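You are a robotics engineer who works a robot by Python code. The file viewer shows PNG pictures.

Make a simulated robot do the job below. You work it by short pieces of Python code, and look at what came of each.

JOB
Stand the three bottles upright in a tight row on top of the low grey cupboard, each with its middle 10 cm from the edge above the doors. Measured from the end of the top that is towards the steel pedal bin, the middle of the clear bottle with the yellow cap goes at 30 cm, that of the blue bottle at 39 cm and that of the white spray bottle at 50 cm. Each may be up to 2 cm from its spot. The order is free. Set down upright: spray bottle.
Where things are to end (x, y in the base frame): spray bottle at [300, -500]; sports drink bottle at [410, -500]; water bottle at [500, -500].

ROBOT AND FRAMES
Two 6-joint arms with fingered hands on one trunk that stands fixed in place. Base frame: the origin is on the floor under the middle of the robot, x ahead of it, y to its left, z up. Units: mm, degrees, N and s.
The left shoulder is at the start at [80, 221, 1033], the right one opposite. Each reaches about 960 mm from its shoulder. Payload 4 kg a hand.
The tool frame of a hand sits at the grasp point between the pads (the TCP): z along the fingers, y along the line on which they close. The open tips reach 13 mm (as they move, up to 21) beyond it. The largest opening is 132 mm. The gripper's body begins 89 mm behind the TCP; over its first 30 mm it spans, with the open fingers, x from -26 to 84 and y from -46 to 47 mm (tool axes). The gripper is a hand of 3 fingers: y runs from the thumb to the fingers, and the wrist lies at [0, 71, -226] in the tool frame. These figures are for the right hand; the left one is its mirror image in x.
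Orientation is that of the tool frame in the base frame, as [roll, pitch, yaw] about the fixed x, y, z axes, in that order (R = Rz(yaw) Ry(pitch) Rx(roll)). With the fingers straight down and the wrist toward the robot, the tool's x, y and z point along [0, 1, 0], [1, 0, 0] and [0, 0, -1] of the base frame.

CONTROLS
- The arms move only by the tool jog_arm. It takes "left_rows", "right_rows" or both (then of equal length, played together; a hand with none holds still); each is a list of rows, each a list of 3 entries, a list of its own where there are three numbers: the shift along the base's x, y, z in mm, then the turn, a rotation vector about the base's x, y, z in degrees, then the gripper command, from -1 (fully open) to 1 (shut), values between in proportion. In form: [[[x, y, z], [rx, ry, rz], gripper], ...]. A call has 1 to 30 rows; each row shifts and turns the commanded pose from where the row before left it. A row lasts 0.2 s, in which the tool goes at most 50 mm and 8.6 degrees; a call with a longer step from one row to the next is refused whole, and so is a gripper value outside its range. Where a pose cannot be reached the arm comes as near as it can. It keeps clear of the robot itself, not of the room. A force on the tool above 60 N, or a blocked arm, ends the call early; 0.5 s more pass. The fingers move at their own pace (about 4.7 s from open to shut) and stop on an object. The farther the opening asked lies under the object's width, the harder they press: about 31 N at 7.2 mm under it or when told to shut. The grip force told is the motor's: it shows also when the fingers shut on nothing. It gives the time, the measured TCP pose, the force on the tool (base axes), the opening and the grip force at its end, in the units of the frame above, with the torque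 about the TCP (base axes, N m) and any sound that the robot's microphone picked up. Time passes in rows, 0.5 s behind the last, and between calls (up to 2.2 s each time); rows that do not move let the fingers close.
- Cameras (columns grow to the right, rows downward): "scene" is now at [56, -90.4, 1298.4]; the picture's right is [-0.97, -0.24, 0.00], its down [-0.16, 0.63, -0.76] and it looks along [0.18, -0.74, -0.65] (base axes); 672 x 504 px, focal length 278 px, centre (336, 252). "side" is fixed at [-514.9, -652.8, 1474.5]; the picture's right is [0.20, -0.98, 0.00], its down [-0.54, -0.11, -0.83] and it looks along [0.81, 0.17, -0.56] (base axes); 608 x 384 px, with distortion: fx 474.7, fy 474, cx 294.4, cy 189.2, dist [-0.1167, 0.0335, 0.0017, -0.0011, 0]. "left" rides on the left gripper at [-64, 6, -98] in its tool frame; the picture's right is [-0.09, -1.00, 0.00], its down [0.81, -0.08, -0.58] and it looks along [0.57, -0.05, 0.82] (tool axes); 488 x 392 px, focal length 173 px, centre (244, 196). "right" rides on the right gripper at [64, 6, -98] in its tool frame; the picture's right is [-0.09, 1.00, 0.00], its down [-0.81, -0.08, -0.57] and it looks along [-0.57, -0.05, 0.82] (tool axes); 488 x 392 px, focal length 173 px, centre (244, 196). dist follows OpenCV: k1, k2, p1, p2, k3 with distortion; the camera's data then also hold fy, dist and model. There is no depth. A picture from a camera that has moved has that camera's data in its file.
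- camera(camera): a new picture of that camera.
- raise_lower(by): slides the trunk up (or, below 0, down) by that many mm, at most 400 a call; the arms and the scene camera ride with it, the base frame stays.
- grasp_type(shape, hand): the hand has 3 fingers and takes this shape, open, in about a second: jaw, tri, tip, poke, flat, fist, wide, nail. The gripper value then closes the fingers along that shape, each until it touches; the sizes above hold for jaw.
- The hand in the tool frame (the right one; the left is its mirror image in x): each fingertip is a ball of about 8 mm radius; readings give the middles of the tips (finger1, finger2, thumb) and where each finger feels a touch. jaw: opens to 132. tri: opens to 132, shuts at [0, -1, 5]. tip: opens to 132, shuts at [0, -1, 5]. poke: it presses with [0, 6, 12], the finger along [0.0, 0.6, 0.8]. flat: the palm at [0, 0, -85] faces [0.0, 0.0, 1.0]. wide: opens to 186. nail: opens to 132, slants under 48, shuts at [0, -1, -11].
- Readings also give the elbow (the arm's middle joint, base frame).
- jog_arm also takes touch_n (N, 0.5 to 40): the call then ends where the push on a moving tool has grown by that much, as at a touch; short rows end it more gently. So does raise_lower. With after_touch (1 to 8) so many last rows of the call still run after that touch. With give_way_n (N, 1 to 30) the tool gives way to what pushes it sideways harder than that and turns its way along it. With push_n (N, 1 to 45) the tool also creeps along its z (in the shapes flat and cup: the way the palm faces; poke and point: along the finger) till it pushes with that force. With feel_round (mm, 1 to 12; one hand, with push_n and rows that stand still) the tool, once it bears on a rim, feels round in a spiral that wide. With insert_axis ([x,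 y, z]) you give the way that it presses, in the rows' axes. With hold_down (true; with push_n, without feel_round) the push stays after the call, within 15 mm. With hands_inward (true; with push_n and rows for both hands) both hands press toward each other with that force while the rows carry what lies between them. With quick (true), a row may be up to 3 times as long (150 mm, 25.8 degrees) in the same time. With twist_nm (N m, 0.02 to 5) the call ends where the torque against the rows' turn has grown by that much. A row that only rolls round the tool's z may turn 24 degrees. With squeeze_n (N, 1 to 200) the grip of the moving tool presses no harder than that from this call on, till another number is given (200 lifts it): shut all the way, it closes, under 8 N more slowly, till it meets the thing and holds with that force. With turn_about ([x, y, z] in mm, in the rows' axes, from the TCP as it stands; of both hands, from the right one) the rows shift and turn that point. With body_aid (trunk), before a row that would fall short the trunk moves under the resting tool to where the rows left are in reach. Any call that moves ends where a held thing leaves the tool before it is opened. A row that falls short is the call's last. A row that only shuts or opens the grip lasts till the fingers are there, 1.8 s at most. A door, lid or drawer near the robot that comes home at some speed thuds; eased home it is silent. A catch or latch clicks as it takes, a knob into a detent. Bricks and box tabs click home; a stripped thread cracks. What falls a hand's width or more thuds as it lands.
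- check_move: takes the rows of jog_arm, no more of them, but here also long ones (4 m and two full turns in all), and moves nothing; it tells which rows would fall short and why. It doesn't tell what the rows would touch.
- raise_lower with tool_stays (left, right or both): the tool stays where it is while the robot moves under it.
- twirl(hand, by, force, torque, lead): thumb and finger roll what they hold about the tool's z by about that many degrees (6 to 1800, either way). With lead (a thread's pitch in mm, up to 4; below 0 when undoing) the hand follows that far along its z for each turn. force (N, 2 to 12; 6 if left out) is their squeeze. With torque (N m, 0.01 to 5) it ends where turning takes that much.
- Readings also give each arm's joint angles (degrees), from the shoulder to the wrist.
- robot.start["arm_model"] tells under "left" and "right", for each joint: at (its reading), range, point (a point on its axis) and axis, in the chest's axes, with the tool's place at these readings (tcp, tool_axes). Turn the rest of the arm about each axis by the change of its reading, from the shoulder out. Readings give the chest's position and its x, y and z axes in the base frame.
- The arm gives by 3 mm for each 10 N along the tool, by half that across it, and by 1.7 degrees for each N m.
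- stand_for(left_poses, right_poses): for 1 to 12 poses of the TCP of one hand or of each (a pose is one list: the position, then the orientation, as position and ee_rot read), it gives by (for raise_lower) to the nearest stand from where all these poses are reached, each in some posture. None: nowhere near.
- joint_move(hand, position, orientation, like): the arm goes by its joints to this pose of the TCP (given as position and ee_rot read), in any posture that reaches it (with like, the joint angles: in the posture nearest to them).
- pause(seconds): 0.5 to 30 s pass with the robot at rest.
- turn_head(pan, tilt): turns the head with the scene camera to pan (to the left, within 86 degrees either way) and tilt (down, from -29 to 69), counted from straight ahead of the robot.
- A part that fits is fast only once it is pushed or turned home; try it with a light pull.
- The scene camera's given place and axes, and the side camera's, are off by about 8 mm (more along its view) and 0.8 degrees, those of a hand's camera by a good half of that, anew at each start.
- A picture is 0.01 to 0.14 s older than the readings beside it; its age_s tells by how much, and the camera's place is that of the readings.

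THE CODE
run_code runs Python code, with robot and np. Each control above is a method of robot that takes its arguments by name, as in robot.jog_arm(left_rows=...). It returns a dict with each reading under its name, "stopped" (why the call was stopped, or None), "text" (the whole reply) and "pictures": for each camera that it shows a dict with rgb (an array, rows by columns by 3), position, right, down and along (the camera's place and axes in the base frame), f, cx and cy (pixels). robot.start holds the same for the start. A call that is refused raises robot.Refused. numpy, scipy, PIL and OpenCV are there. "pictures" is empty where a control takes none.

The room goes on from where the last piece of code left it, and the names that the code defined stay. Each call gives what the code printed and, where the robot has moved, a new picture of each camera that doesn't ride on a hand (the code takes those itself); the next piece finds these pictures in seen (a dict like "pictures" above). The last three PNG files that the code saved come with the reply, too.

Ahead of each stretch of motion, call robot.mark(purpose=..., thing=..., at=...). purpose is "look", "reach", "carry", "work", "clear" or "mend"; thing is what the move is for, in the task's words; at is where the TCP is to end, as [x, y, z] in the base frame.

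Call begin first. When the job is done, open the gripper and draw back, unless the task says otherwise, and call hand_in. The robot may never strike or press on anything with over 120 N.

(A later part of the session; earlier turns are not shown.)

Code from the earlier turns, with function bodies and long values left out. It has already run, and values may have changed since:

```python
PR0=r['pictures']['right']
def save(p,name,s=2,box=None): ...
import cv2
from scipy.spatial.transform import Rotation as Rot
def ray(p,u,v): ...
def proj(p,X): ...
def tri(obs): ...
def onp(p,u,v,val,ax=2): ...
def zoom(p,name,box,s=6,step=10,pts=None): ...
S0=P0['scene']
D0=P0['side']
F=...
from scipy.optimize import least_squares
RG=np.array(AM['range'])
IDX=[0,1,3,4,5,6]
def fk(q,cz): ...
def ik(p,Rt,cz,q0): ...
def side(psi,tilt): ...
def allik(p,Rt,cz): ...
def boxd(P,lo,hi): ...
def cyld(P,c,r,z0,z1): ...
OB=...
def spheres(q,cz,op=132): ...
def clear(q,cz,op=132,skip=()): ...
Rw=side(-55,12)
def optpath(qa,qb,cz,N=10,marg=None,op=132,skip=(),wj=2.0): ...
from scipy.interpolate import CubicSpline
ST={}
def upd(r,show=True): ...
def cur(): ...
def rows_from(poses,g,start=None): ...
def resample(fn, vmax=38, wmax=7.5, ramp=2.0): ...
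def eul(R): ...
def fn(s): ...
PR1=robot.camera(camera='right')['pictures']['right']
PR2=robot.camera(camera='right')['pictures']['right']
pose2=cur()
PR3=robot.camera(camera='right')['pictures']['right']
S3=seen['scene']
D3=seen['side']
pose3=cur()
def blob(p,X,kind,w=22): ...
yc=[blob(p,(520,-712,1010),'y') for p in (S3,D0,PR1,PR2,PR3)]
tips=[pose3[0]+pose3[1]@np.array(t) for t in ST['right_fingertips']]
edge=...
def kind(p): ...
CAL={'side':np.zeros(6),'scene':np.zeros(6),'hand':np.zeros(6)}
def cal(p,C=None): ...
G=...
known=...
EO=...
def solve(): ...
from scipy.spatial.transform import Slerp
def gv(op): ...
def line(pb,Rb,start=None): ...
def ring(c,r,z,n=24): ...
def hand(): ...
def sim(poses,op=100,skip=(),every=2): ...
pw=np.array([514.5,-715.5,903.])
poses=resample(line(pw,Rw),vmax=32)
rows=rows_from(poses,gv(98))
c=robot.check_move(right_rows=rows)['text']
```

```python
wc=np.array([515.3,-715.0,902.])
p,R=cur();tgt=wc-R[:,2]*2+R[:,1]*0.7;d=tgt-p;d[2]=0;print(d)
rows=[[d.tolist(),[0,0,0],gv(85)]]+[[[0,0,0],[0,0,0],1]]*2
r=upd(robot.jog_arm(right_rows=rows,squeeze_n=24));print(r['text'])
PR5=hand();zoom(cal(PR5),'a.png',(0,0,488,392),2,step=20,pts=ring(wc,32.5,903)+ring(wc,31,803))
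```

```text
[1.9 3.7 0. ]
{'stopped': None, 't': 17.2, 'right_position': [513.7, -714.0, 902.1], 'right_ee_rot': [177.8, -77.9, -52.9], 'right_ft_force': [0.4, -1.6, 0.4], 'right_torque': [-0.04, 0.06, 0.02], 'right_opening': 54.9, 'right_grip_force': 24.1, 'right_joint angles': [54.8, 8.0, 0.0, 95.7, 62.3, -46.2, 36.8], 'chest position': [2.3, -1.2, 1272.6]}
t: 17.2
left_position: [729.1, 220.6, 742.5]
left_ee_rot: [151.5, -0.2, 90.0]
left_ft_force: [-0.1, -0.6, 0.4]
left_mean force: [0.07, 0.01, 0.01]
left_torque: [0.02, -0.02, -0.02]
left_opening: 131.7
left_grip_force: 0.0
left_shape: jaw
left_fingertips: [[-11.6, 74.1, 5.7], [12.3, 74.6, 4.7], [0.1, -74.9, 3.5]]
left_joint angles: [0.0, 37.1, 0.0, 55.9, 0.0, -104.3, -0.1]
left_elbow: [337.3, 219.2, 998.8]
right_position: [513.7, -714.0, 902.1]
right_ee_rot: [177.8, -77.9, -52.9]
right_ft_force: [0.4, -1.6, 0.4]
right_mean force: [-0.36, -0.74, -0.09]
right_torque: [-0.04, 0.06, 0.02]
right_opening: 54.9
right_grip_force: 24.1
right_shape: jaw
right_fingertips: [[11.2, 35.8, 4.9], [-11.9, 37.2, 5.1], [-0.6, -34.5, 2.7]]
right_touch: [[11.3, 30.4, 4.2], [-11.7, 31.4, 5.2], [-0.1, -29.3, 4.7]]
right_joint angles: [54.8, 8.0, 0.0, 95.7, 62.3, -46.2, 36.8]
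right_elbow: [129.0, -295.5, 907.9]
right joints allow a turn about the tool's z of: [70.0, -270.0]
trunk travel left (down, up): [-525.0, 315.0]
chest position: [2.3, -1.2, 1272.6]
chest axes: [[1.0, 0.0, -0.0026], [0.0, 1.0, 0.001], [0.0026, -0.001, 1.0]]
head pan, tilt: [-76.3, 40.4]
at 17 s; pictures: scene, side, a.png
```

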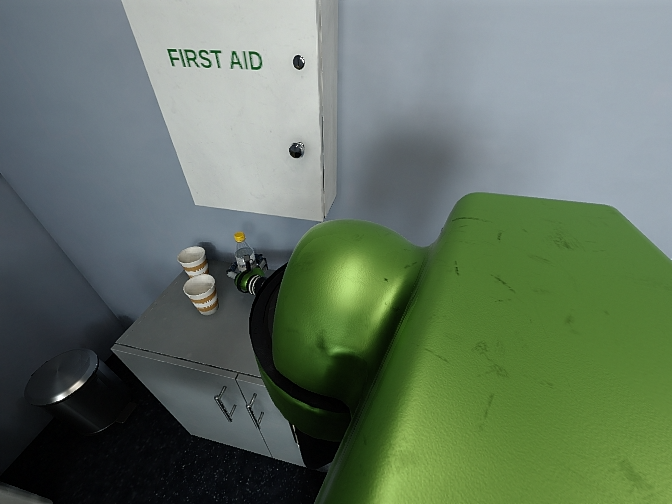

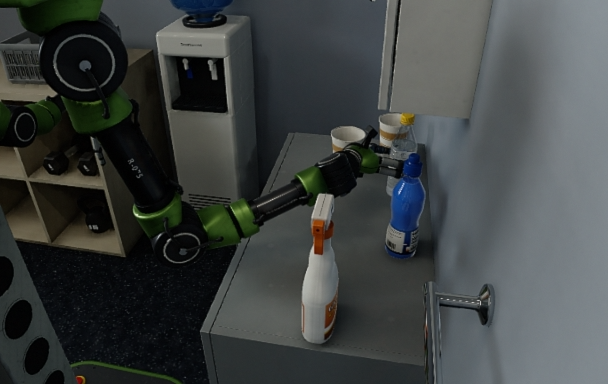

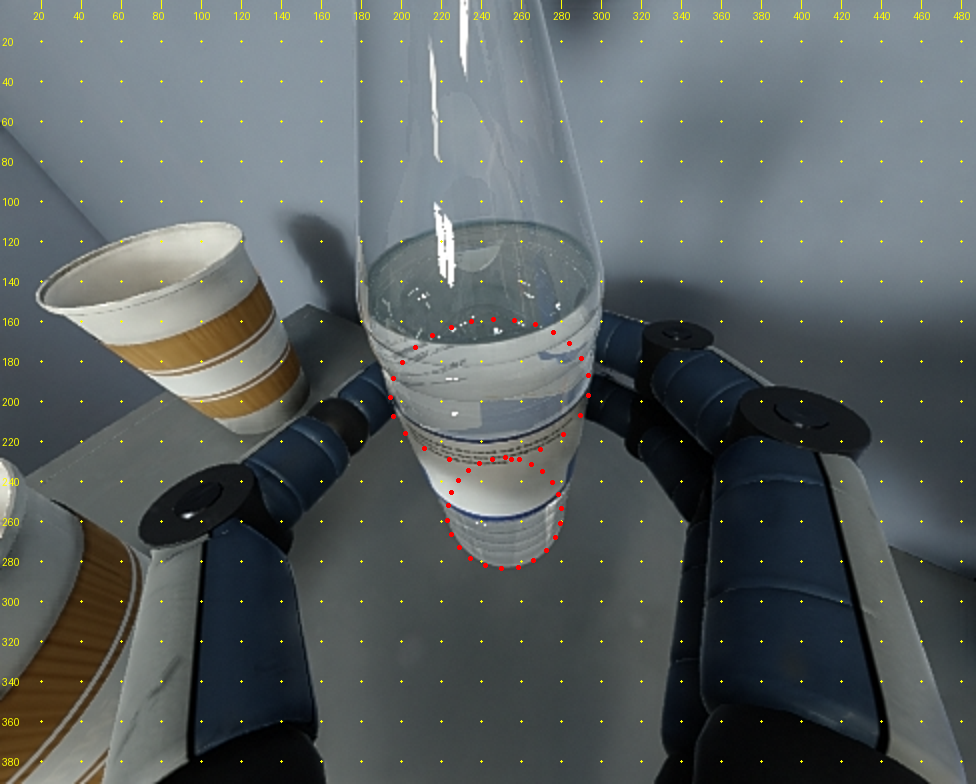

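```python
from scipy.interpolate import PchipInterpolator
def Rz(a): return Rot.from_euler('z',a,degrees=True).as_matrix()
def path(wps,Rbase,start=None):
    # wps: (x,y,z,yaw change); first is the present pose
    W=np.array(wps,float);t=np.r_[0,np.cumsum(np.linalg.norm(np.diff(W*[1,1,1,2],axis=0),axis=1)**.8)];t/=t[-1]
    sp=PchipInterpolator(t,W)
    return lambda s:(sp(s)[:3],Rz(float(sp(s)[3]))@Rbase)
OB['cup1']=lambda P:cyld(P,(602,-573),47,800,912);OB['cup2']=lambda P:cyld(P,(709,-692),47,800,912)
OB['blue']=lambda P:cyld(P,(291,-723),34,800,1035)
p,R=cur();offw=wc[:2]-p[:2];zg=p[2]
e=np.array([500,-498.])-offw
poses=resample(path([(*p,0),(p[0]-3,p[1]+4,zg+22,0),(480,-625,zg+42,0),(484,-535,zg+36,0),(e[0]-1,e[1]-2,zg+18,0),(*e,zg+7,0)],R),vmax=28)
sim(poses,60,('water',))
rows=rows_from(poses,1);c=robot.check_move(right_rows=rows)['text'];print(c)
if c.startswith('every'):
    robot.mark(purpose='carry',thing='water bottle',at=[float(e[0]),float(e[1]),float(zg)])
    r=upd(robot.jog_arm(right_rows=rows));print(r.get('right_touch'))
    PR6=hand();p=cur()[0];cc=p[:2]+offw;dz=p[2]-zg
    zoom(cal(PR6),'a.png',(0,0,488,392),3,step=20,pts=ring(cc,32.5,903+dz)+ring(cc,31,803+dz)+[(x,-400,800) for x in range(500,801,50)])
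```

```text
0 [ 513.2 -713.6  909.5] [ 55.    8.    0.   96.6  61.2 -46.9  38.1] 0.0 [('wall', (38, 0)), ('cup1', (50, 7)), ('cupboard', (59, 12))]
2 [ 498.5 -686.8  935.8] [ 54.5   4.2   0.  105.7  56.7 -49.3  44.6] 0.0 [('cup1', (52, 5)), ('wall', (65, 0)), ('cupboard', (66, 12))]
4 [ 481.3 -637.5  943.7] [ 52.1  -2.9   0.  115.1  53.1 -48.7  48.8] 0.0 [('cup1', (50, 2)), ('cupboard', (77, 13)), ('cabinet', (99, 9))]
6 [ 480.8 -584.6  942.8] [ 46.1  -9.    0.  121.1  47.6 -44.4  53.4] 0.0 [('cup1', (40, 2)), ('cupboard', (91, 14)), ('cabinet', (125, 9))]
8 [ 484.4 -532.1  937.6] [ 38.  -14.4   0.  124.9  39.7 -38.1  60.1] 0.0 [('cup1', (51, 2)), ('cupboard', (104, 15)), ('cabinet', (165, 9))]
10 [ 497.9 -497.9  916.4] [ 30.5 -16.4   0.  122.9  32.3 -30.7  66.2] 0.0 [('cup1', (60, 2)), ('cupboard', (93, 1)), ('cabinet', (205, 9))]
11 [ 498.4 -497.   909.1] [ 30.3 -16.6   0.  121.9  33.1 -29.5  65.1] 0.0 [('cup1', (60, 2)), ('cupboard', (86, 1)), ('cabinet', (211, 9))]
every row is in reach
right fingertips at the last pose, as now bent (base frame): [[476.0, -522.0, 920.0], [472.0, -519.0, 897.0], [531.0, -478.0, 909.0]]
{'stopped': None, 't': 20.3, 'right_position': [500.0, -495.1, 908.7], 'right_ee_rot': [177.8, -77.9, -52.9], 'right_ft_force': [-0.1, 0.1, -4.7], 'right_torque': [0.04, 0.03, -0.02], 'right_opening': 55.0, 'right_grip_force': 24.2, 'right_joint angles': [29.6, -16.5, 0.0, 122.2, 32.1, -29.1, 66.3], 'chest position': [2.3, -0.7, 1272.6]}
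[[11.3, 31.4, 3.8], [-12.1, 32.3, 4.4], [0.2, -29.5, 5.0]]
at 20 s; pictures: scene, side, a.png
```

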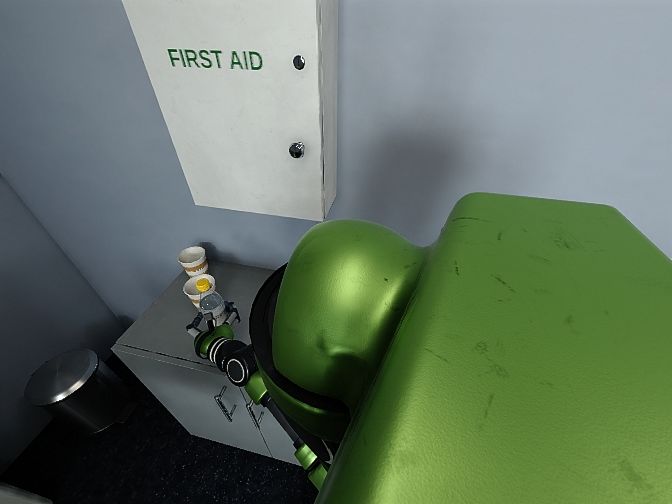

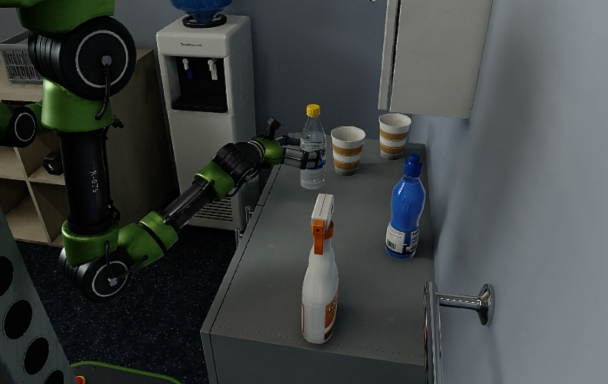

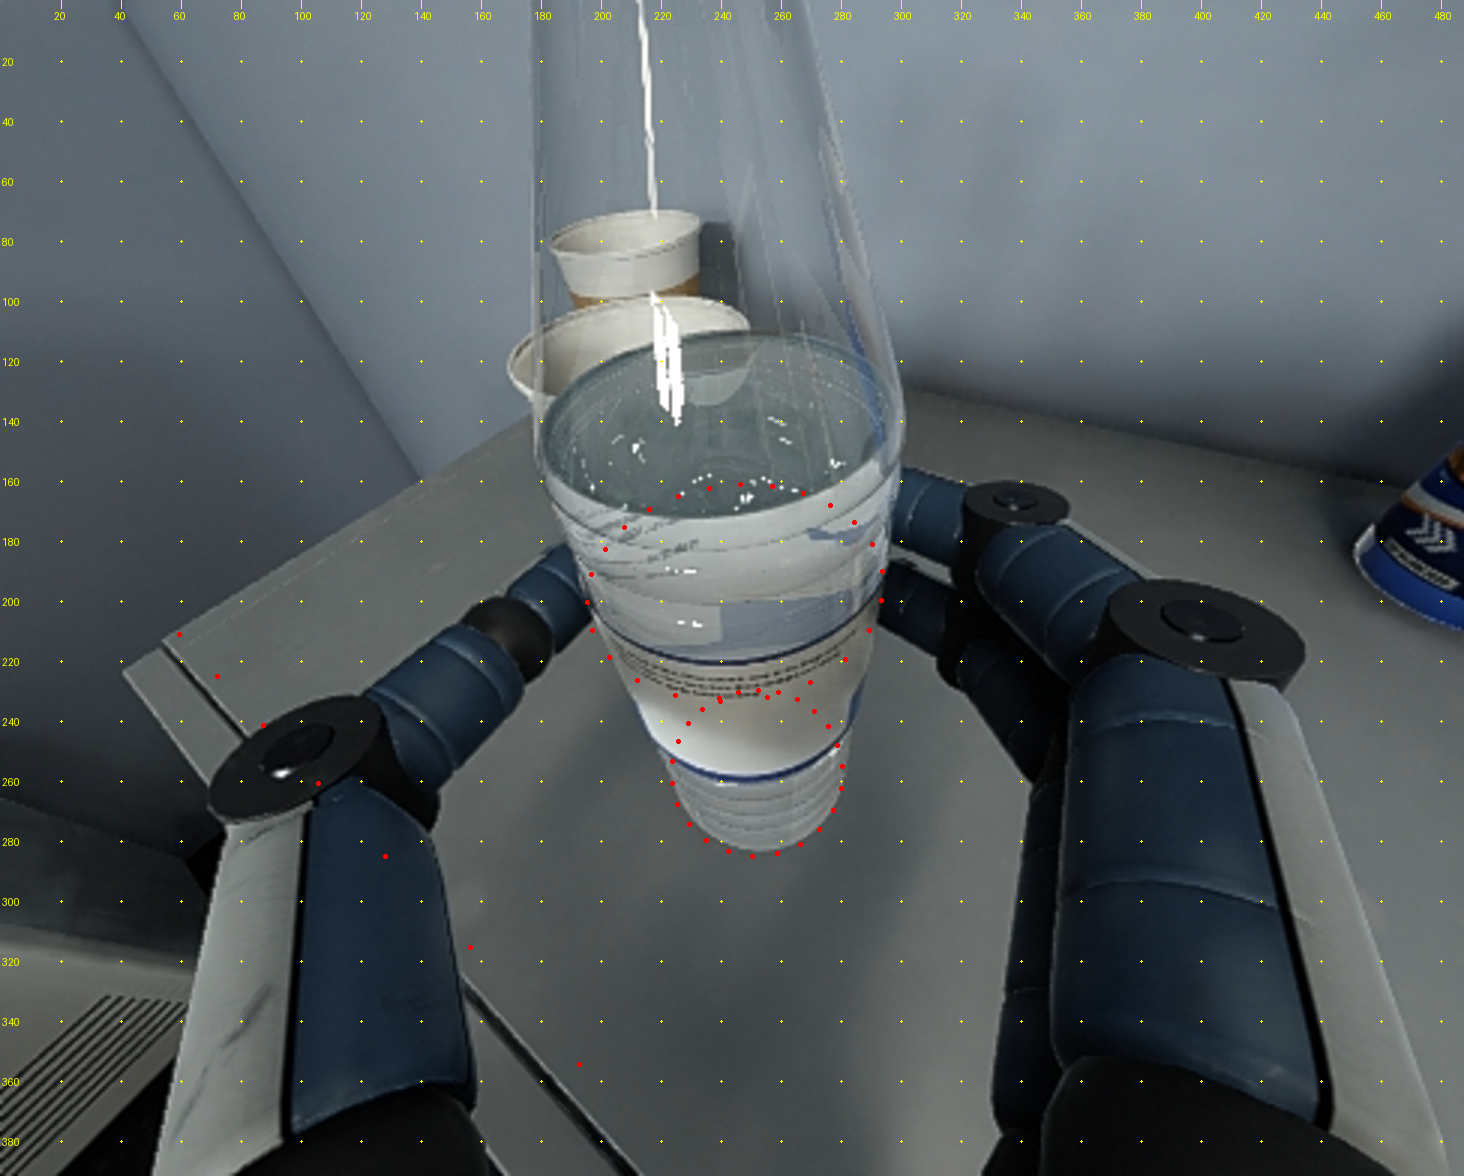

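```python
print([onp(cal(PR6),*q,800) for q in [(156,329),(212,391),(54,213),(82,245),(40.5,224),(140,159.5)]])
r=upd(robot.jog_arm(right_rows=[[[-.5,0,-3],[0,0,0],1]]*2+[[[0,0,-1.5],[0,0,0],1]]*3,touch_n=3.5));print(r['text'][:300])
```

```text
[array([ 541.2, -393.1,  800. ]), array([ 473. , -393.6,  800. ]), array([ 803.6, -393.7,  800. ]), array([ 700.3, -393.4,  800. ]), array([ 797.1, -373.9,  800. ]), array([ 805.9, -550. ,  800. ])]
{'stopped': None, 't': 21.6, 'right_position': [499.5, -493.5, 901.8], 'right_ee_rot': [177.8, -78.0, -52.9], 'right_ft_force': [0.3, -0.7, -1.3], 'right_torque': [0.03, -0.02, -0.04], 'right_opening': 55.0, 'right_grip_force': 23.6, 'right_joint angles': [29.7, -16.9, 0.0, 121.0, 33.8, -27.9, 64.4], 'chest position': [2.1, 0.8, 1273.3]}
t: 21.6
left_position: [729.1, 221.0, 742.4]
left_ee_rot: [151.5, -0.1, 90.0]
left_ft_force: [0.6, -1.0, 0.0]
left_torque: [-0.02, -0.02, -0.01]
left_opening: 131.7
left_grip_force: 0.1
left_shape: jaw
left_fingertips: [[-11.6, 74.1, 5.7], [12.3, 74.6, 4.7], [0.1, -74.9, 3.5]]
left_joint angles: [0.
at 22 s; pictures: scene, side
```

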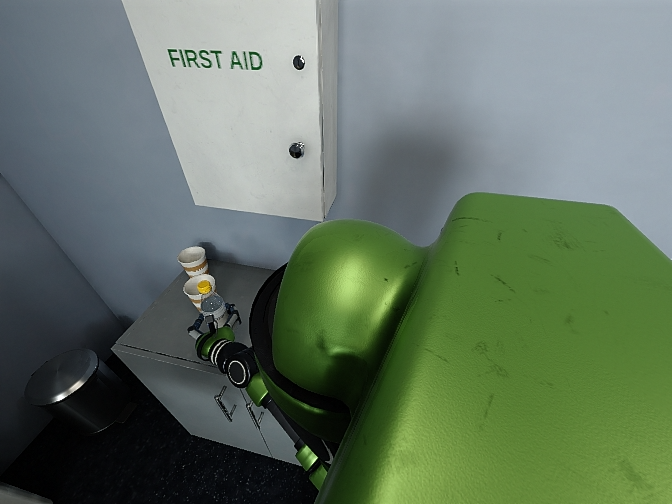

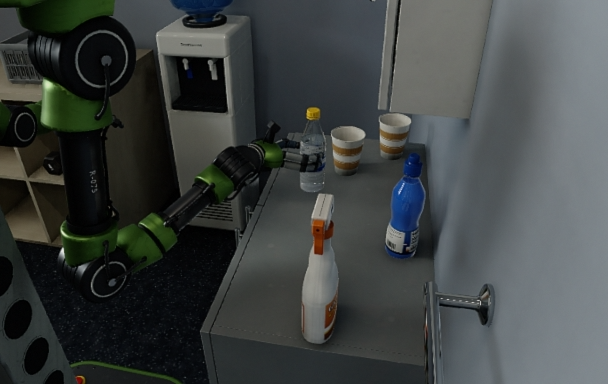

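```python
print(r['text'][-350:])
OB['water']=lambda P:cyld(P,(501,-495),33,800,1020)
p,R=cur();zt=R[:,2]
bc=np.array([291,-723,905.]);Rb=side(-85,12);preb=bc-Rb[:,2]*105
b1=p-zt*35;b2=p-zt*68
poses=resample(path([(*p,0),(*b1,0),(b2[0]-6,b2[1],b2[2],-2),(370,-470,925,-15),(298,-555,930,-27),(*preb,-30)],R),vmax=36)
sim(poses,98,every=1)
rows=[[[0,0,0],[0,0,0],gv(98)]]+rows_from(poses,gv(98));c=robot.check_move(right_rows=rows)['text'];print(c)
```

```text
ght_joint angles: [29.7, -16.9, 0.0, 121.0, 33.8, -27.9, 64.4]
right_elbow: [19.3, -185.3, 902.7]
right joints allow a turn about the tool's z of: [20.0, -310.0]
trunk travel left (down, up): [-525.0, 315.0]
chest position: [2.1, 0.8, 1273.3]
chest axes: [[1.0, 0.0, -0.0024], [0.0, 1.0, 0.0004], [0.0024, -0.0004, 1.0]]
head pan, tilt: [-76.3, 40.4]
0 [ 494.4 -485.4  903.9] [ 28.5 -18.2   0.  122.1  31.4 -27.3  66.5] 0.0 [('water', (13, 0)), ('cup1', (73, 2)), ('cupboard', (81, 1))]
1 [ 480.9 -466.6  908.8] [ 26.1 -21.5   0.  125.3  26.8 -26.1  71. ] 0.0 [('water', (20, 0)), ('cupboard', (86, 1)), ('cup1', (96, 2))]
2 [ 459.7 -439.9  915.1] [ 20.5 -26.1   0.  129.4  11.  -23.3  86.6] 0.0 [('water', (40, 2)), ('cupboard', (92, 1)), ('cup1', (128, 2))]
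3 [ 426.  -444.8  919.9] [ 20.4 -30.1   0.  132.5   0.  -22.1  97.3] 0.0 [('water', (34, 2)), ('cupboard', (97, 1)), ('cup1', (139, 2))]
4 [ 393.7 -457.6  923. ] [ 21.9 -33.    0.  134.6 -10.1 -21.5 107.4] 0.0 [('water', (35, 2)), ('cupboard', (100, 1)), ('cup1', (148, 2))]
5 [ 363.2 -474.4  925.6] [ 25.3 -35.1   0.  136.  -14.6 -21.2 111.9] 0.0 [('water', (46, 2)), ('cupboard', (103, 1)), ('cup1', (159, 2))]
6 [ 337.  -497.2  927.7] [ 31.6 -35.9   0.  136.7  -9.3 -20.7 106.5] 0.0 [('water', (65, 2)), ('cupboard', (105, 1)), ('blue', (160, 0))]
7 [ 314.9 -524.1  929.3] [ 39.3 -35.2   0.  136.7   2.  -21.1  95.3] 0.0 [('water', (87, 5)), ('cupboard', (106, 1)), ('spray', (134, 3))]
8 [ 298.1 -554.6  930. ] [ 47.2 -32.8   0.  135.7  14.5 -23.1  83. ] 0.0 [('water', (101, 5)), ('cupboard', (107, 1)), ('spray', (113, 4))]
9 [ 287.3 -587.7  929.1] [ 54.1 -29.1   0.  133.5  24.3 -26.2  73.5] 0.0 [('blue', (91, 0)), ('spray', (101, 4)), ('cupboard', (106, 1))]
10 [ 282.9 -611.   927.6] [ 57.9 -26.1   0.  131.5  29.1 -28.4  68.9] 0.0 [('blue', (74, 0)), ('spray', (97, 4)), ('cupboard', (105, 1))]
11 [ 282.  -620.7  926.8] [ 59.2 -24.8   0.  130.6  30.8 -29.3  67.3] 0.0 [('blue', (67, 0)), ('spray', (96, 4)), ('cupboard', (104, 1))]
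right hand would fall short: row 4, 5, 6, 7, 8, 9 (row 4: the arm would meet the robot's body; short by 19.0 mm and 1.0 degrees; another posture of the arm reaches the last pose; with body_aid the robot looks for a place from which the rows are in reach)
right fingertips at the last pose, as now bent (base frame): [[247.0, -633.0, 935.0], [246.0, -629.0, 911.0], [318.0, -623.0, 923.0]]
at 22 s; pictures: scene, side
```

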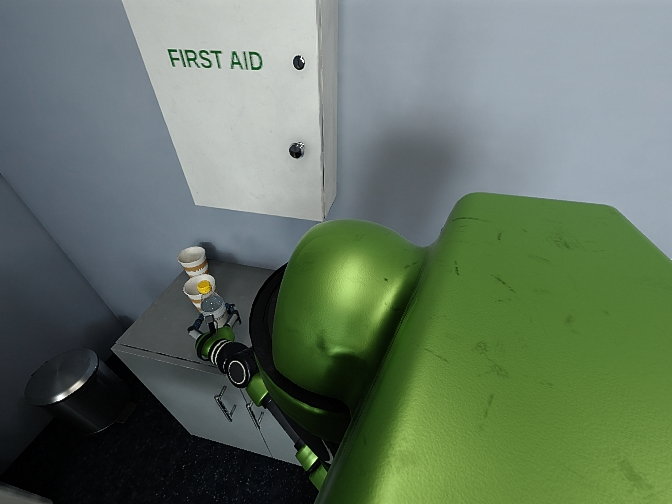

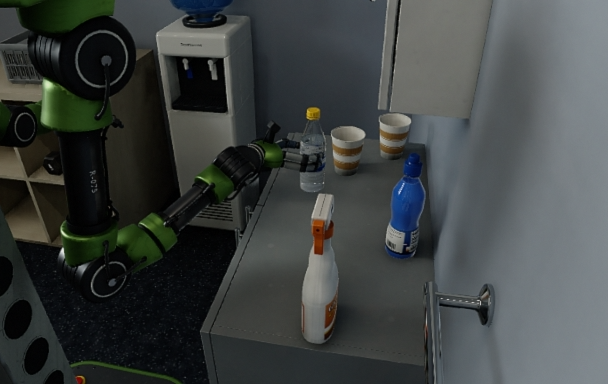

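```python
cz=ST['chest position'][2]
for q0 in (0,15,30,45,60,75,90):
    q1s=list(range(-14,-42,-2))
    poses=[fk(np.array([q0,q1,0,125,30,-40,60.]),cz)[:2] for q1 in q1s]
    mids=[fk(np.array([30+(q0-30)*s,-14,0,125,30,-40,60.]),cz)[:2] for s in (.33,.66)]
    t=robot.check_move(right_rows=rows_from(mids+poses,1))['text'].split('\n')[0]
    import re
    m=re.search(r'row (\d+)',t);i=int(m.group(1))-3 if m else None
    print(q0,q1s[i] if m else None, fk(np.array([q0,q1s[i],0,125,30,-40,60.]),cz)[2][3] if m else '',t[:150])
```

```text
0 None  every row is in reach
15 -28 [ -55.3 -183.7  924.3] right hand would fall short: row 10, 11, 12, 13, 14, 15, 16 (row 10: the arm would meet the robot's body; short by 23.0 mm and 2.0 degrees; the last p
30 -26 [ -30.5 -155.5  919.6] right hand would fall short: row 9, 10, 11, 12, 13, 14, 15, 16 (row 9: the arm would meet the robot's body; short by 21.0 mm and 2.0 degrees; the last
45 -24 [  -1.  -137.3  915.4] right hand would fall short: row 8, 9, 10, 11, 12, 13, 14, 15, 16 (row 8: the arm would meet the robot's body; short by 4.0 mm and 0.0 degrees; the la
60 -30 [  5.  -86.8 929.7] right hand would fall short: row 11, 12, 13, 14, 15, 16 (row 11: the arm would meet the robot's body; short by 17.0 mm and 2.0 degrees; the last pose 
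75 None  every row is in reach
90 None  every row is in reach
at 22 s; pictures: scene, side
```

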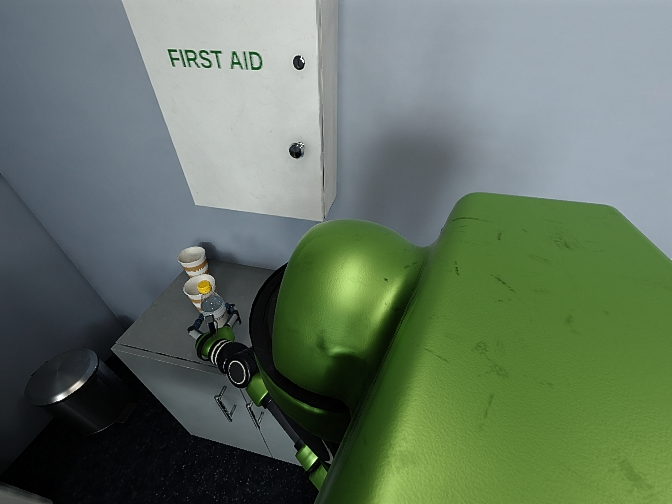

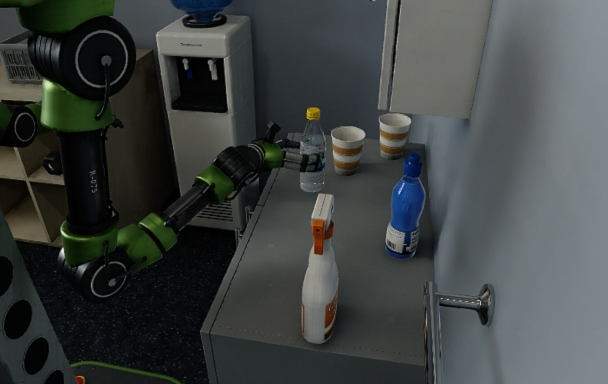

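```python
HC={'position':np.array([64,6,-98.]),'right':np.array([-.0927,.9957,0]),'down':np.array([-.8147,-.0748,-.5752]),'along':np.array([-.5725,-.0547,.8181]),'f':172.8,'cx':244,'cy':196}
for nm,q,x in [('th132',(93,252),10),('th132o',(64,268),10),('th96',(79,260),10),('th96o',(48,276),10),('th55',(99,249),10),('th55o',(69,265),10),('f96',(427,213),22),('f96o',(466,222),22),('f55',(400,206),22),('f55o',(435,216),22)]:
    print(nm,onp(HC,*q,x,0))
def spheres(q,cz,op=132):
    p,R,pts=fk(q,cz);h=op/2+8;k=np.interp(op,[0,55,96,132],[48,62,68,68])
    L=[([12,h,5],9),([-12,h,5],9),([0,-h,4],9),([12,k,-42],13),([-12,k,-42],13),([0,-k,-48],13),([0,35,-85],24),([0,-35,-85],18),([0,0,-125],47),([64,6,-100],24),([0,25,-172],45),([0,-(h+k)/2-3,-18],10),([12,(h+k)/2+3,-18],10),([-12,(h+k)/2+3,-18],10)]
    P=[p+R@np.array(a,float) for a,r in L];rr=[r for a,r in L]
    for s in np.linspace(0,1,7): P.append(pts[3]*(1-s)+pts[5]*s);rr.append(58)
    return np.array(P),np.array(rr)
def q1lim(q0): return np.interp(q0,[0,15,30,45,60,72],[-35,-25.5,-23.5,-22.5,-27.5,-38])
def optpath(qa,qb,cz,N=10,marg=None,op=132,skip=(),wj=1.0,wr=120):
    marg=marg or {}
    def unpack(x):
        Q=np.zeros((N+1,7));Q[0]=qa;Q[-1]=qb;Q[1:-1][:,IDX]=x.reshape(N-1,6);return Q
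    cache={}
    def ev(q):
        k=q.tobytes()
        if k not in cache:
            p,R,_=fk(q,cz);P,rr=spheres(q,cz,op)
            pen=[3*max(0,marg.get(n,45)-(f(P)-rr).min()) for n,f in OB.items() if n not in skip]+[40*max(0,q1lim(q[0])+1.5-q[1])]
            cache[k]=(p,R,pen)
        return cache[k]
    def f(x):
        Q=unpack(x);E=[ev(q) for q in Q];r=[]
        for i in range(N):
            r+=list(E[i+1][0]-E[i][0])+list((wr*(E[i+1][1]-E[i][1])).ravel())+list(wj*(Q[i+1]-Q[i]))+E[i][2]
        return np.array(r)
    x0=np.array([(qa*(1-s)+qb*s)[IDX] for s in np.linspace(0,1,N+1)[1:-1]]).ravel()
    lo=np.tile(RG[IDX,0]+5,N-1);hi=np.tile(RG[IDX,1]-5,N-1)
    s=least_squares(f,np.clip(x0,lo+.1,hi-.1),bounds=(lo,hi),max_nfev=60)
    return unpack(s.x)
def qfn(Q,cz,s1=1):
    sp=CubicSpline(np.linspace(0,1,len(Q)),Q);return lambda s:fk(sp(s*s1),cz)[:2]
p,R=cur();qa,_=ik(p,R,cz,ST['right_joint angles'])
preb=bc-Rb[:,2]*85;qb,_=ik(preb,Rb,cz,qa)
Q=optpath(qa,qb,cz,N=12,marg={'water':24},op=105)
for q in Q: print(q,fk(q,cz)[0],fk(q,cz)[1][:,2]*100,clear(q,cz,105))
```

```text
th132 [ 10.  -61.8 -52.9]
th132o [ 10.  -68.4 -59.7]
th96 [ 10.  -65.  -56.4]
th96o [ 10.  -71.9 -62.7]
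th55 [ 10.  -60.2 -51.5]
th55o [ 10.  -67.4 -58.5]
f96 [ 22.   61.5 -55.4]
f96o [ 22.   68.6 -60.3]
f55 [ 22.   56.2 -51.1]
f55o [ 22.   62.6 -57. ]
[ 29.5 -17.    0.  120.7  33.3 -27.7  64.6] [ 499.5 -493.5  901.8] [ 55.9 -80.3 -20.8] [('water', (18, 2)), ('cup1', (65, 2)), ('cupboard', (80, 1))]
[ 29.4 -16.5   0.  121.3  31.1 -28.8  67.5] [ 500.6 -494.4  904.6] [ 55.3 -80.3 -22.1] [('water', (18, 2)), ('cup1', (64, 2)), ('cupboard', (83, 1))]
[ 34.9 -18.8   0.  124.6  32.  -31.9  67. ] [ 463.1 -518.1  907.8] [ 49.6 -83.4 -24.3] [('water', (-10, 11)), ('cup1', (62, 2)), ('cupboard', (86, 1))]
[ 40.9 -20.6   0.  127.3  33.2 -34.9  66. ] [ 425.8 -541.6  910.8] [ 43.3 -86.2 -26.2] [('water', (-10, 11)), ('cup1', (76, 2)), ('cupboard', (90, 1))]
[ 47.2 -21.8   0.  129.3  34.8 -37.7  64.5] [ 388.6 -564.9  913.6] [ 36.7 -88.8 -27.7] [('water', (20, 11)), ('blue', (91, 0)), ('cupboard', (94, 1))]
[ 48.6 -22.1   0.  129.5  33.5 -36.8  65.6] [ 375.7 -573.8  915.1] [ 32.9 -90.5 -27. ] [('water', (32, 5)), ('blue', (81, 0)), ('cupboard', (95, 1))]
[ 50.1 -22.4   0.  129.6  32.8 -35.7  66.1] [ 362.7 -582.8  916.5] [ 29.2 -92.  -26.2] [('water', (44, 5)), ('blue', (72, 0)), ('cupboard', (96, 1))]
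[ 51.9 -22.5   0.  129.6  32.7 -34.8  66. ] [ 349.7 -592.1  917.7] [ 25.7 -93.3 -25.3] [('water', (57, 5)), ('blue', (63, 0)), ('cupboard', (97, 1))]
[ 53.7 -22.6   0.  129.4  32.9 -33.8  65.7] [ 336.5 -601.6  918.8] [ 22.3 -94.4 -24.4] [('blue', (57, 0)), ('water', (72, 5)), ('cupboard', (98, 1))]
[ 55.6 -22.6   0.  129.1  33.3 -32.9  65.3] [ 323.4 -611.2  919.8] [ 18.8 -95.4 -23.5] [('blue', (52, 0)), ('water', (86, 5)), ('cupboard', (99, 1))]
[ 57.6 -22.5   0.  128.8  33.8 -32.   64.8] [ 310.2 -620.8  920.8] [ 15.4 -96.2 -22.6] [('blue', (50, 0)), ('cupboard', (99, 1)), ('water', (101, 5))]
[ 59.5 -22.3   0.  128.4  34.3 -31.2  64.3] [ 297.  -630.5  921.7] [ 12.  -96.9 -21.7] [('blue', (50, 0)), ('cupboard', (100, 1)), ('spray', (100, 20))]
[ 61.4 -21.9   0.  127.9  34.9 -30.4  63.8] [ 283.8 -640.2  922.7] [  8.5 -97.4 -20.8] [('blue', (53, 0)), ('spray', (91, 4)), ('cupboard', (98, 18))]
at 22 s; pictures: none, as the robot has not moved
```

```python
def spheres(q,cz,op=132):
    p,R,pts=fk(q,cz);h=op/2+8;k=np.interp(op,[0,55,96,132],[48,60,65,63])
    L=[([12,h,5],9),([-12,h,5],9),([0,-h,4],9),([12,k-3,-53],13),([-12,k-3,-53],13),([0,-k,-54],13),([0,35,-88],24),([0,-35,-88],18),([0,0,-125],47),([64,6,-100],24),([0,25,-172],45),([0,-(h+k)/2-2,-23],10),([12,(h+k)/2,-23],10),([-12,(h+k)/2,-23],10)]
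    P=[p+R@np.array(a,float) for a,r in L];rr=[r for a,r in L]
    for s in np.linspace(0,1,7): P.append(pts[3]*(1-s)+pts[5]*s);rr.append(58)
    return np.array(P),np.array(rr)
def angs(R): return np.degrees(np.arctan2(R[1,2],R[0,2])),np.degrees(-np.arcsin(R[2,2]))
def path2(wps,start=None):
    # wps: (x,y,z,heading,tilt) after the present pose
    p,R=start or cur();a,t=angs(R)
    if a>90: a-=360
    W=np.array([(*p,a,t)]+list(wps),float);T=np.r_[0,np.cumsum(np.linalg.norm(np.diff(W*[1,1,1,2,2],axis=0),axis=1)**.8)];T/=T[-1]
    sp=PchipInterpolator(T,W);dv=Rot.from_matrix(side(a,t).T@R).as_rotvec()
    return lambda s:(sp(s)[:3],side(*sp(s)[3:])@Rot.from_rotvec(dv*(1-s)).as_matrix())
preb=bc-Rb[:,2]*85
poses=resample(path2([(482,-468,920,-55,15),(455,-440,945,-55,21),(390,-475,955,-60,24),(315,-560,945,-75,20),(*preb,-85,12)]),vmax=36)
sim(poses,100,every=1)
rows=[[[0,0,0],[0,0,0],gv(100)]]+rows_from(poses,gv(100));c=robot.check_move(right_rows=rows)['text'];print(c)
```

```text
0 [ 495.3 -486.6  906.4] [ 28.8 -17.9   0.  122.6  30.7 -28.7  67.7] 0.0 [('water', (15, 0)), ('cup1', (73, 2)), ('cupboard', (85, 1))]
1 [ 484.1 -470.7  917.9] [ 27.  -19.9   0.  127.3  24.8 -31.7  75.1] 0.0 [('water', (19, 0)), ('cup1', (93, 2)), ('cupboard', (96, 1))]
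2 [ 467.9 -448.   935.9] [ 24.3 -21.9   0.  134.5  17.  -38.6  85.7] 0.0 [('water', (33, 0)), ('cupboard', (114, 1)), ('cup1', (122, 2))]
3 [ 440.9 -443.4  948.8] [ 26.4 -24.3   0.  140.5  17.9 -45.2  87.6] 0.0 [('water', (40, 2)), ('cupboard', (127, 1)), ('cup1', (142, 2))]
4 [ 412.2 -459.3  953.6] [ 32.4 -26.2   0.  143.5  22.1 -48.4  84.8] 0.0 [('water', (32, 2)), ('cupboard', (131, 1)), ('cup1', (147, 2))]
5 [ 385.3 -478.6  955. ] [ 38.8 -27.8   0.  144.9  26.2 -49.9  81.3] 0.0 [('water', (33, 2)), ('cupboard', (133, 1)), ('cup1', (152, 2))]
6 [ 360.6 -500.8  953.4] [ 44.4 -28.9   0.  144.8  28.6 -49.   78.4] 0.0 [('water', (45, 2)), ('cupboard', (131, 1)), ('blue', (146, 0))]
7 [ 338.5 -525.4  950.3] [ 49.2 -29.1   0.  143.6  29.7 -46.8  76.3] 0.0 [('water', (65, 2)), ('blue', (125, 0)), ('cupboard', (128, 1))]
8 [ 319.5 -552.3  946.2] [ 53.2 -28.3   0.  141.4  30.1 -44.1  74.7] 0.0 [('water', (85, 11)), ('blue', (105, 0)), ('cupboard', (124, 1))]
9 [ 304.2 -581.2  940.6] [ 56.8 -26.6   0.  138.1  30.9 -40.9  72.3] 0.0 [('blue', (85, 0)), ('water', (99, 5)), ('spray', (111, 4))]
10 [ 291.9 -610.9  932.3] [ 59.6 -24.5   0.  133.4  32.6 -36.   68.5] 0.0 [('blue', (67, 0)), ('spray', (101, 4)), ('cupboard', (110, 1))]
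11 [ 285.7 -631.6  925.6] [ 61.  -22.8   0.  129.6  34.1 -32.1  65.3] 0.0 [('blue', (56, 0)), ('spray', (96, 20)), ('cupboard', (103, 1))]
12 [ 283.8 -640.2  922.7] [ 61.4 -21.9   0.  127.9  34.9 -30.4  63.8] 0.0 [('blue', (52, 0)), ('spray', (92, 20)), ('cupboard', (98, 18))]
right hand would fall short: row 5, 6, 7, 8, 9, 10, 11, 12 (row 5: the arm would meet the robot's body; short by 11.0 mm and 1.0 degrees; another posture of the arm reaches the last pose; with body_aid the robot looks for a place from which the rows are in reach)
right fingertips at the last pose, as now bent (base frame): [[249.0, -653.0, 931.0], [247.0, -648.0, 907.0], [319.0, -642.0, 920.0]]
at 22 s; pictures: scene, side
```

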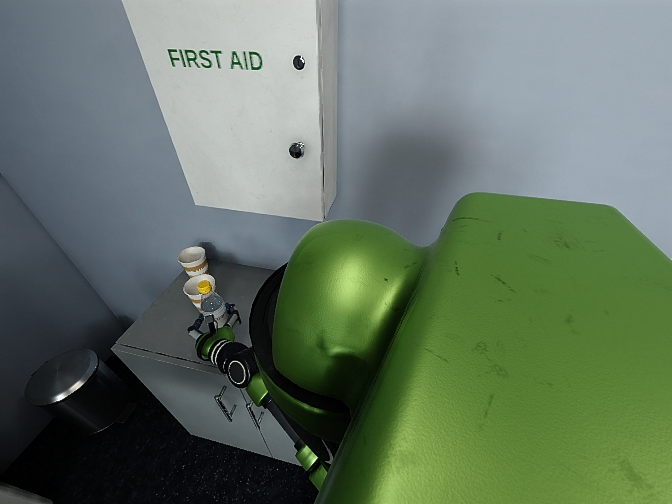

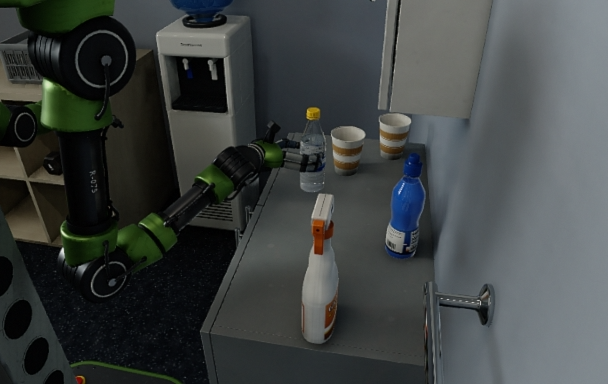

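```python
poses=resample(path2([(472,-476,910,-43,13),(436,-468,918,-35,14),(385,-520,924,-42,14),(325,-590,925,-63,13),(*preb,-85,12)]),vmax=36)
sim(poses,100,every=1)
rows=[[[0,0,0],[0,0,0],gv(100)]]+rows_from(poses,gv(100));c=robot.check_move(right_rows=rows)['text'];print(c)
```

```text
0 [ 496.  -490.3  903. ] [ 31.1 -17.8   0.  121.7  39.2 -30.1  59. ] 0.0 [('water', (14, 2)), ('cup1', (72, 2)), ('cupboard', (81, 1))]
1 [ 485.7 -482.6  906.2] [ 35.5 -19.7   0.  123.9  50.6 -37.   48.2] 0.0 [('water', (15, 2)), ('cupboard', (84, 1)), ('cup1', (88, 2))]
2 [ 464.3 -473.4  912. ] [ 43.9 -21.9   0.  126.9  62.2 -50.6  37.9] 0.0 [('water', (21, 2)), ('cupboard', (90, 1)), ('cup1', (115, 2))]
3 [ 433.4 -468.2  918.4] [ 53.8 -23.8   0.  129.8  69.2 -64.9  32.5] 0.0 [('water', (36, 2)), ('cupboard', (96, 1)), ('spray', (125, 20))]
4 [ 407.1 -490.9  922.2] [ 60.5 -24.    0.  130.6  70.7 -68.7  31.7] 0.0 [('water', (31, 2)), ('cupboard', (100, 1)), ('spray', (102, 20))]
5 [ 385.6 -519.3  924. ] [ 65.5 -23.2   0.  130.3  70.9 -69.7  32. ] 0.0 [('water', (33, 2)), ('spray', (83, 20)), ('cupboard', (102, 1))]
6 [ 362.1 -545.9  924.6] [ 68.7 -23.4   0.  130.4  69.8 -66.7  32.8] 0.0 [('water', (52, 2)), ('spray', (74, 20)), ('blue', (93, 0))]
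7 [ 342.3 -569.2  924.9] [ 69.3 -23.9   0.  130.5  67.1 -60.3  34.7] 0.0 [('blue', (71, 0)), ('spray', (74, 20)), ('water', (75, 2))]
8 [ 324.9 -590.1  925. ] [ 68.7 -24.1   0.  130.4  63.2 -53.   37.9] 0.0 [('blue', (57, 0)), ('spray', (77, 20)), ('water', (94, 11))]
9 [ 309.1 -609.1  924.6] [ 67.  -23.8   0.  129.9  57.3 -45.1  42.9] 0.0 [('blue', (50, 0)), ('spray', (80, 20)), ('cupboard', (102, 1))]
10 [ 295.5 -625.7  923.7] [ 64.4 -23.2   0.  129.1  48.2 -37.1  51.2] 0.0 [('blue', (49, 0)), ('spray', (86, 20)), ('cupboard', (101, 1))]
11 [ 287.  -636.1  923. ] [ 62.3 -22.4   0.  128.3  39.4 -32.1  59.5] 0.0 [('blue', (51, 0)), ('spray', (90, 20)), ('cupboard', (99, 18))]
12 [ 283.8 -640.2  922.7] [ 61.4 -21.9   0.  127.9  34.9 -30.4  63.8] 0.0 [('blue', (52, 0)), ('spray', (92, 20)), ('cupboard', (98, 18))]
right hand would fall short: row 5, 6, 7, 8, 9, 10, 11, 12, 13, 14 (row 5: the arm would meet the robot's body; short by 15.0 mm and 3.0 degrees; another posture of the arm reaches the last pose; with body_aid the robot looks for a place from which the rows are in reach)
right fingertips at the last pose, as now bent (base frame): [[249.0, -653.0, 931.0], [247.0, -648.0, 907.0], [319.0, -642.0, 920.0]]
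at 22 s; pictures: scene, side
```

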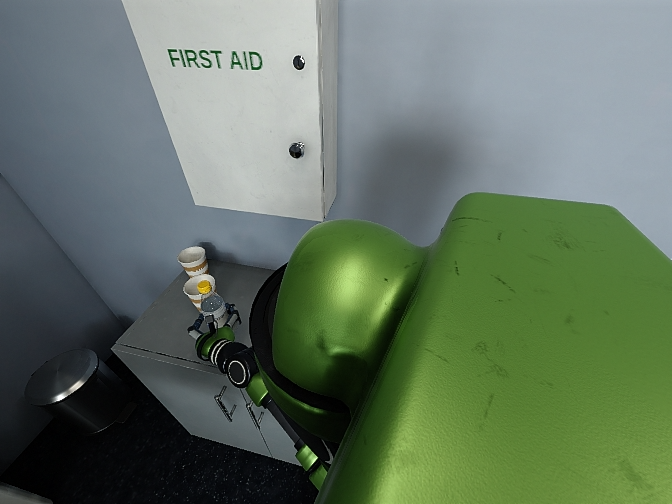

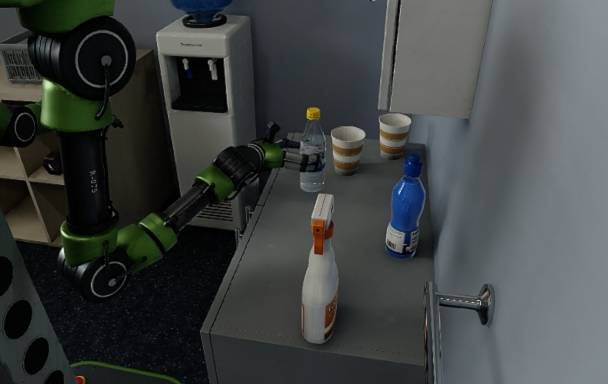

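```python
poses=resample(path2([(474,-481,908,-39,12),(436,-476,915,-28,12),(385,-525,921,-38,12),(325,-595,924,-61,12),(*preb,-85,12)]),vmax=36)
sim(poses,100,every=1)
rows=[[[0,0,0],[0,0,0],gv(100)]]+rows_from(poses,gv(100));c=robot.check_move(right_rows=rows)['text'];print(c)
later=[(bc,Rb),(np.array([340,-620,940.]),side(-55,12)),(np.array([390,-530,930.]),side(-33,12)),(np.array([408,-496,905.]),side(-25,12)),(np.array([345,-475,915.]),side(-25,12))]
sim(later,80,('blue',),every=1)
print(robot.check_move(right_rows=rows_from(poses+later,1))['text'])
```

```text
0 [ 497.3 -491.8  902.4] [ 31.1 -17.5   0.  121.3  39.3 -29.8  58.8] 0.0 [('water', (14, 2)), ('cup1', (69, 2)), ('cupboard', (81, 1))]
1 [ 491.2 -487.8  904.1] [ 35.4 -18.6   0.  122.4  51.  -36.   47.5] 0.0 [('water', (14, 2)), ('cup1', (81, 2)), ('cupboard', (82, 1))]
2 [ 479.2 -482.5  906.9] [ 42.4 -19.7   0.  123.7  62.6 -47.6  36.6] 0.0 [('water', (14, 2)), ('cupboard', (85, 1)), ('cup1', (98, 2))]
3 [ 462.8 -478.7  910.3] [ 50.4 -19.9   0.  124.4  70.1 -61.1  30.1] 0.0 [('water', (19, 2)), ('cupboard', (88, 1)), ('cup1', (115, 0))]
4 [ 437.5 -476.   914.8] [ 59.2 -19.7   0.  125.   75.5 -75.4  26.3] 0.0 [('water', (33, 2)), ('cupboard', (90, 18)), ('spray', (95, 20))]
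5 [ 410.4 -493.4  918.5] [ 64.7 -20.8   0.  126.5  76.2 -77.5  26.1] 0.0 [('water', (33, 2)), ('spray', (76, 20)), ('cupboard', (93, 18))]
6 [ 389.6 -519.8  920.6] [ 68.4 -21.    0.  126.9  75.6 -75.9  26.9] 0.0 [('water', (34, 2)), ('spray', (64, 20)), ('cupboard', (94, 18))]
7 [ 367.5 -544.5  922.2] [ 71.1 -21.6   0.  127.6  74.3 -72.4  27.9] 0.0 [('water', (49, 2)), ('spray', (58, 20)), ('blue', (94, 0))]
8 [ 349.  -566.6  923.3] [ 72.  -22.2   0.  128.2  72.  -66.8  29.7] 0.0 [('spray', (59, 20)), ('water', (69, 2)), ('blue', (72, 0))]
9 [ 333.  -585.8  923.9] [ 71.6 -22.7   0.  128.7  68.8 -60.   32.3] 0.0 [('blue', (56, 0)), ('spray', (62, 20)), ('water', (89, 11))]
10 [ 318.3 -602.5  924. ] [ 70.2 -23.1   0.  128.9  64.5 -52.5  36. ] 0.0 [('blue', (48, 0)), ('spray', (68, 20)), ('cupboard', (100, 18))]
11 [ 305.4 -616.8  923.8] [ 67.8 -23.2   0.  129.   58.1 -44.5  41.7] 0.0 [('blue', (46, 0)), ('spray', (75, 20)), ('cupboard', (100, 18))]
12 [ 293.9 -629.4  923.3] [ 64.7 -22.8   0.  128.6  48.6 -36.7  50.6] 0.0 [('blue', (48, 0)), ('spray', (83, 20)), ('cupboard', (100, 18))]
13 [ 286.6 -637.1  922.9] [ 62.4 -22.3   0.  128.1  39.4 -32.   59.4] 0.0 [('blue', (51, 0)), ('spray', (89, 20)), ('cupboard', (99, 18))]
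14 [ 283.8 -640.2  922.7] [ 61.4 -21.9   0.  127.9  34.9 -30.4  63.8] 0.0 [('blue', (52, 0)), ('spray', (92, 20)), ('cupboard', (98, 18))]
every row is in reach
right fingertips at the last pose, as now bent (base frame): [[249.0, -653.0, 931.0], [247.0, -648.0, 907.0], [319.0, -642.0, 920.0]]
0 [ 291. -723.  905.] [ 67.5 -10.    0.  115.3  44.5 -33.6  54.5] 0.0 [('spray', (43, 20)), ('wall', (46, 0)), ('cupboard', (68, 17))]
1 [ 340. -620.  940.] [ 74.1 -15.6   0.  126.1  69.1 -65.9  35.3] 0.0 [('spray', (26, 20)), ('cupboard', (95, 17)), ('water', (100, 5))]
2 [ 390. -530.  930.] [ 71.2 -17.1   0.  125.6  77.5 -82.6  28. ] 0.0 [('water', (39, 2)), ('spray', (41, 20)), ('cupboard', (94, 18))]
3 [ 408. -496.  905.] [ 68.7 -17.5   0.  121.7  79.5 -86.8  22.8] 0.0 [('water', (38, 2)), ('spray', (50, 20)), ('cupboard', (78, 18))]
4 [ 345. -475.  915.] [ 81.6 -23.3   0.  127.5  82.6 -99.2  20.9] 0.0 [('spray', (46, 20)), ('cupboard', (92, 18)), ('water', (103, 2))]
every row is in reach
right fingertips at the last pose, as now bent (base frame): [[337.0, -513.0, 923.0], [332.0, -512.0, 900.0], [363.0, -447.0, 912.0]]
at 22 s; pictures: scene, side
```

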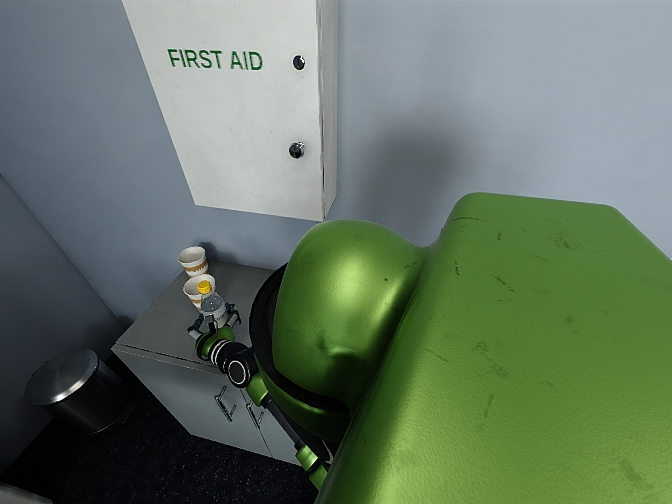

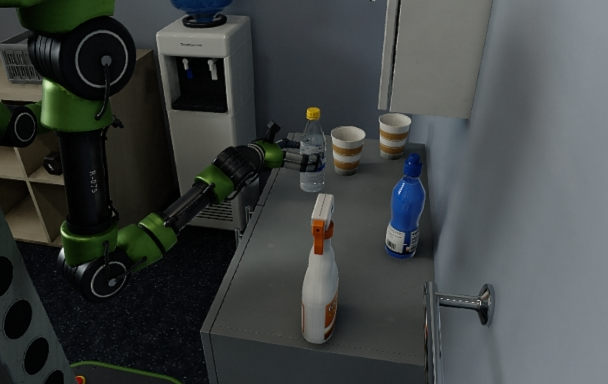

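```python
robot.mark(purpose='clear',thing='water bottle',at=poses[4][0].tolist())
r=upd(robot.jog_arm(right_rows=[[[0,0,0],[0,0,0],gv(100)]]))
if r['right_opening']>90 and not r['stopped']:
    robot.mark(purpose='reach',thing='sports drink bottle',at=bc.tolist())
    r=upd(robot.jog_arm(right_rows=rows_from(poses,gv(100))))
    PR7=hand();zoom(cal(PR7),'a.png',(0,0,488,392),3,step=20,pts=ring(bc,32,803)+[(bc[0],bc[1],z) for z in range(820,1040,20)])
```

```text
{'stopped': None, 't': 23.6, 'right_position': [499.7, -494.7, 899.5], 'right_ee_rot': [177.8, -77.9, -52.9], 'right_ft_force': [0.6, 0.9, -0.1], 'right_torque': [0.01, 0.01, -0.01], 'right_opening': 100.8, 'right_grip_force': 0.1, 'right_joint angles': [29.8, -16.8, 0.0, 120.7, 34.1, -27.7, 64.1], 'chest position': [1.9, 0.9, 1273.2]}
{'stopped': None, 't': 27.1, 'right_position': [284.2, -640.3, 921.9], 'right_ee_rot': [-179.2, -77.9, -85.6], 'right_ft_force': [-0.2, 0.0, 0.7], 'right_torque': [0.04, 0.06, 0.01], 'right_opening': 100.8, 'right_grip_force': 0.0, 'right_joint angles': [61.7, -21.9, 0.0, 128.2, 35.5, -30.7, 63.6], 'chest position': [1.7, 0.9, 1273.2]}
at 27 s; pictures: scene, side, a.png
```

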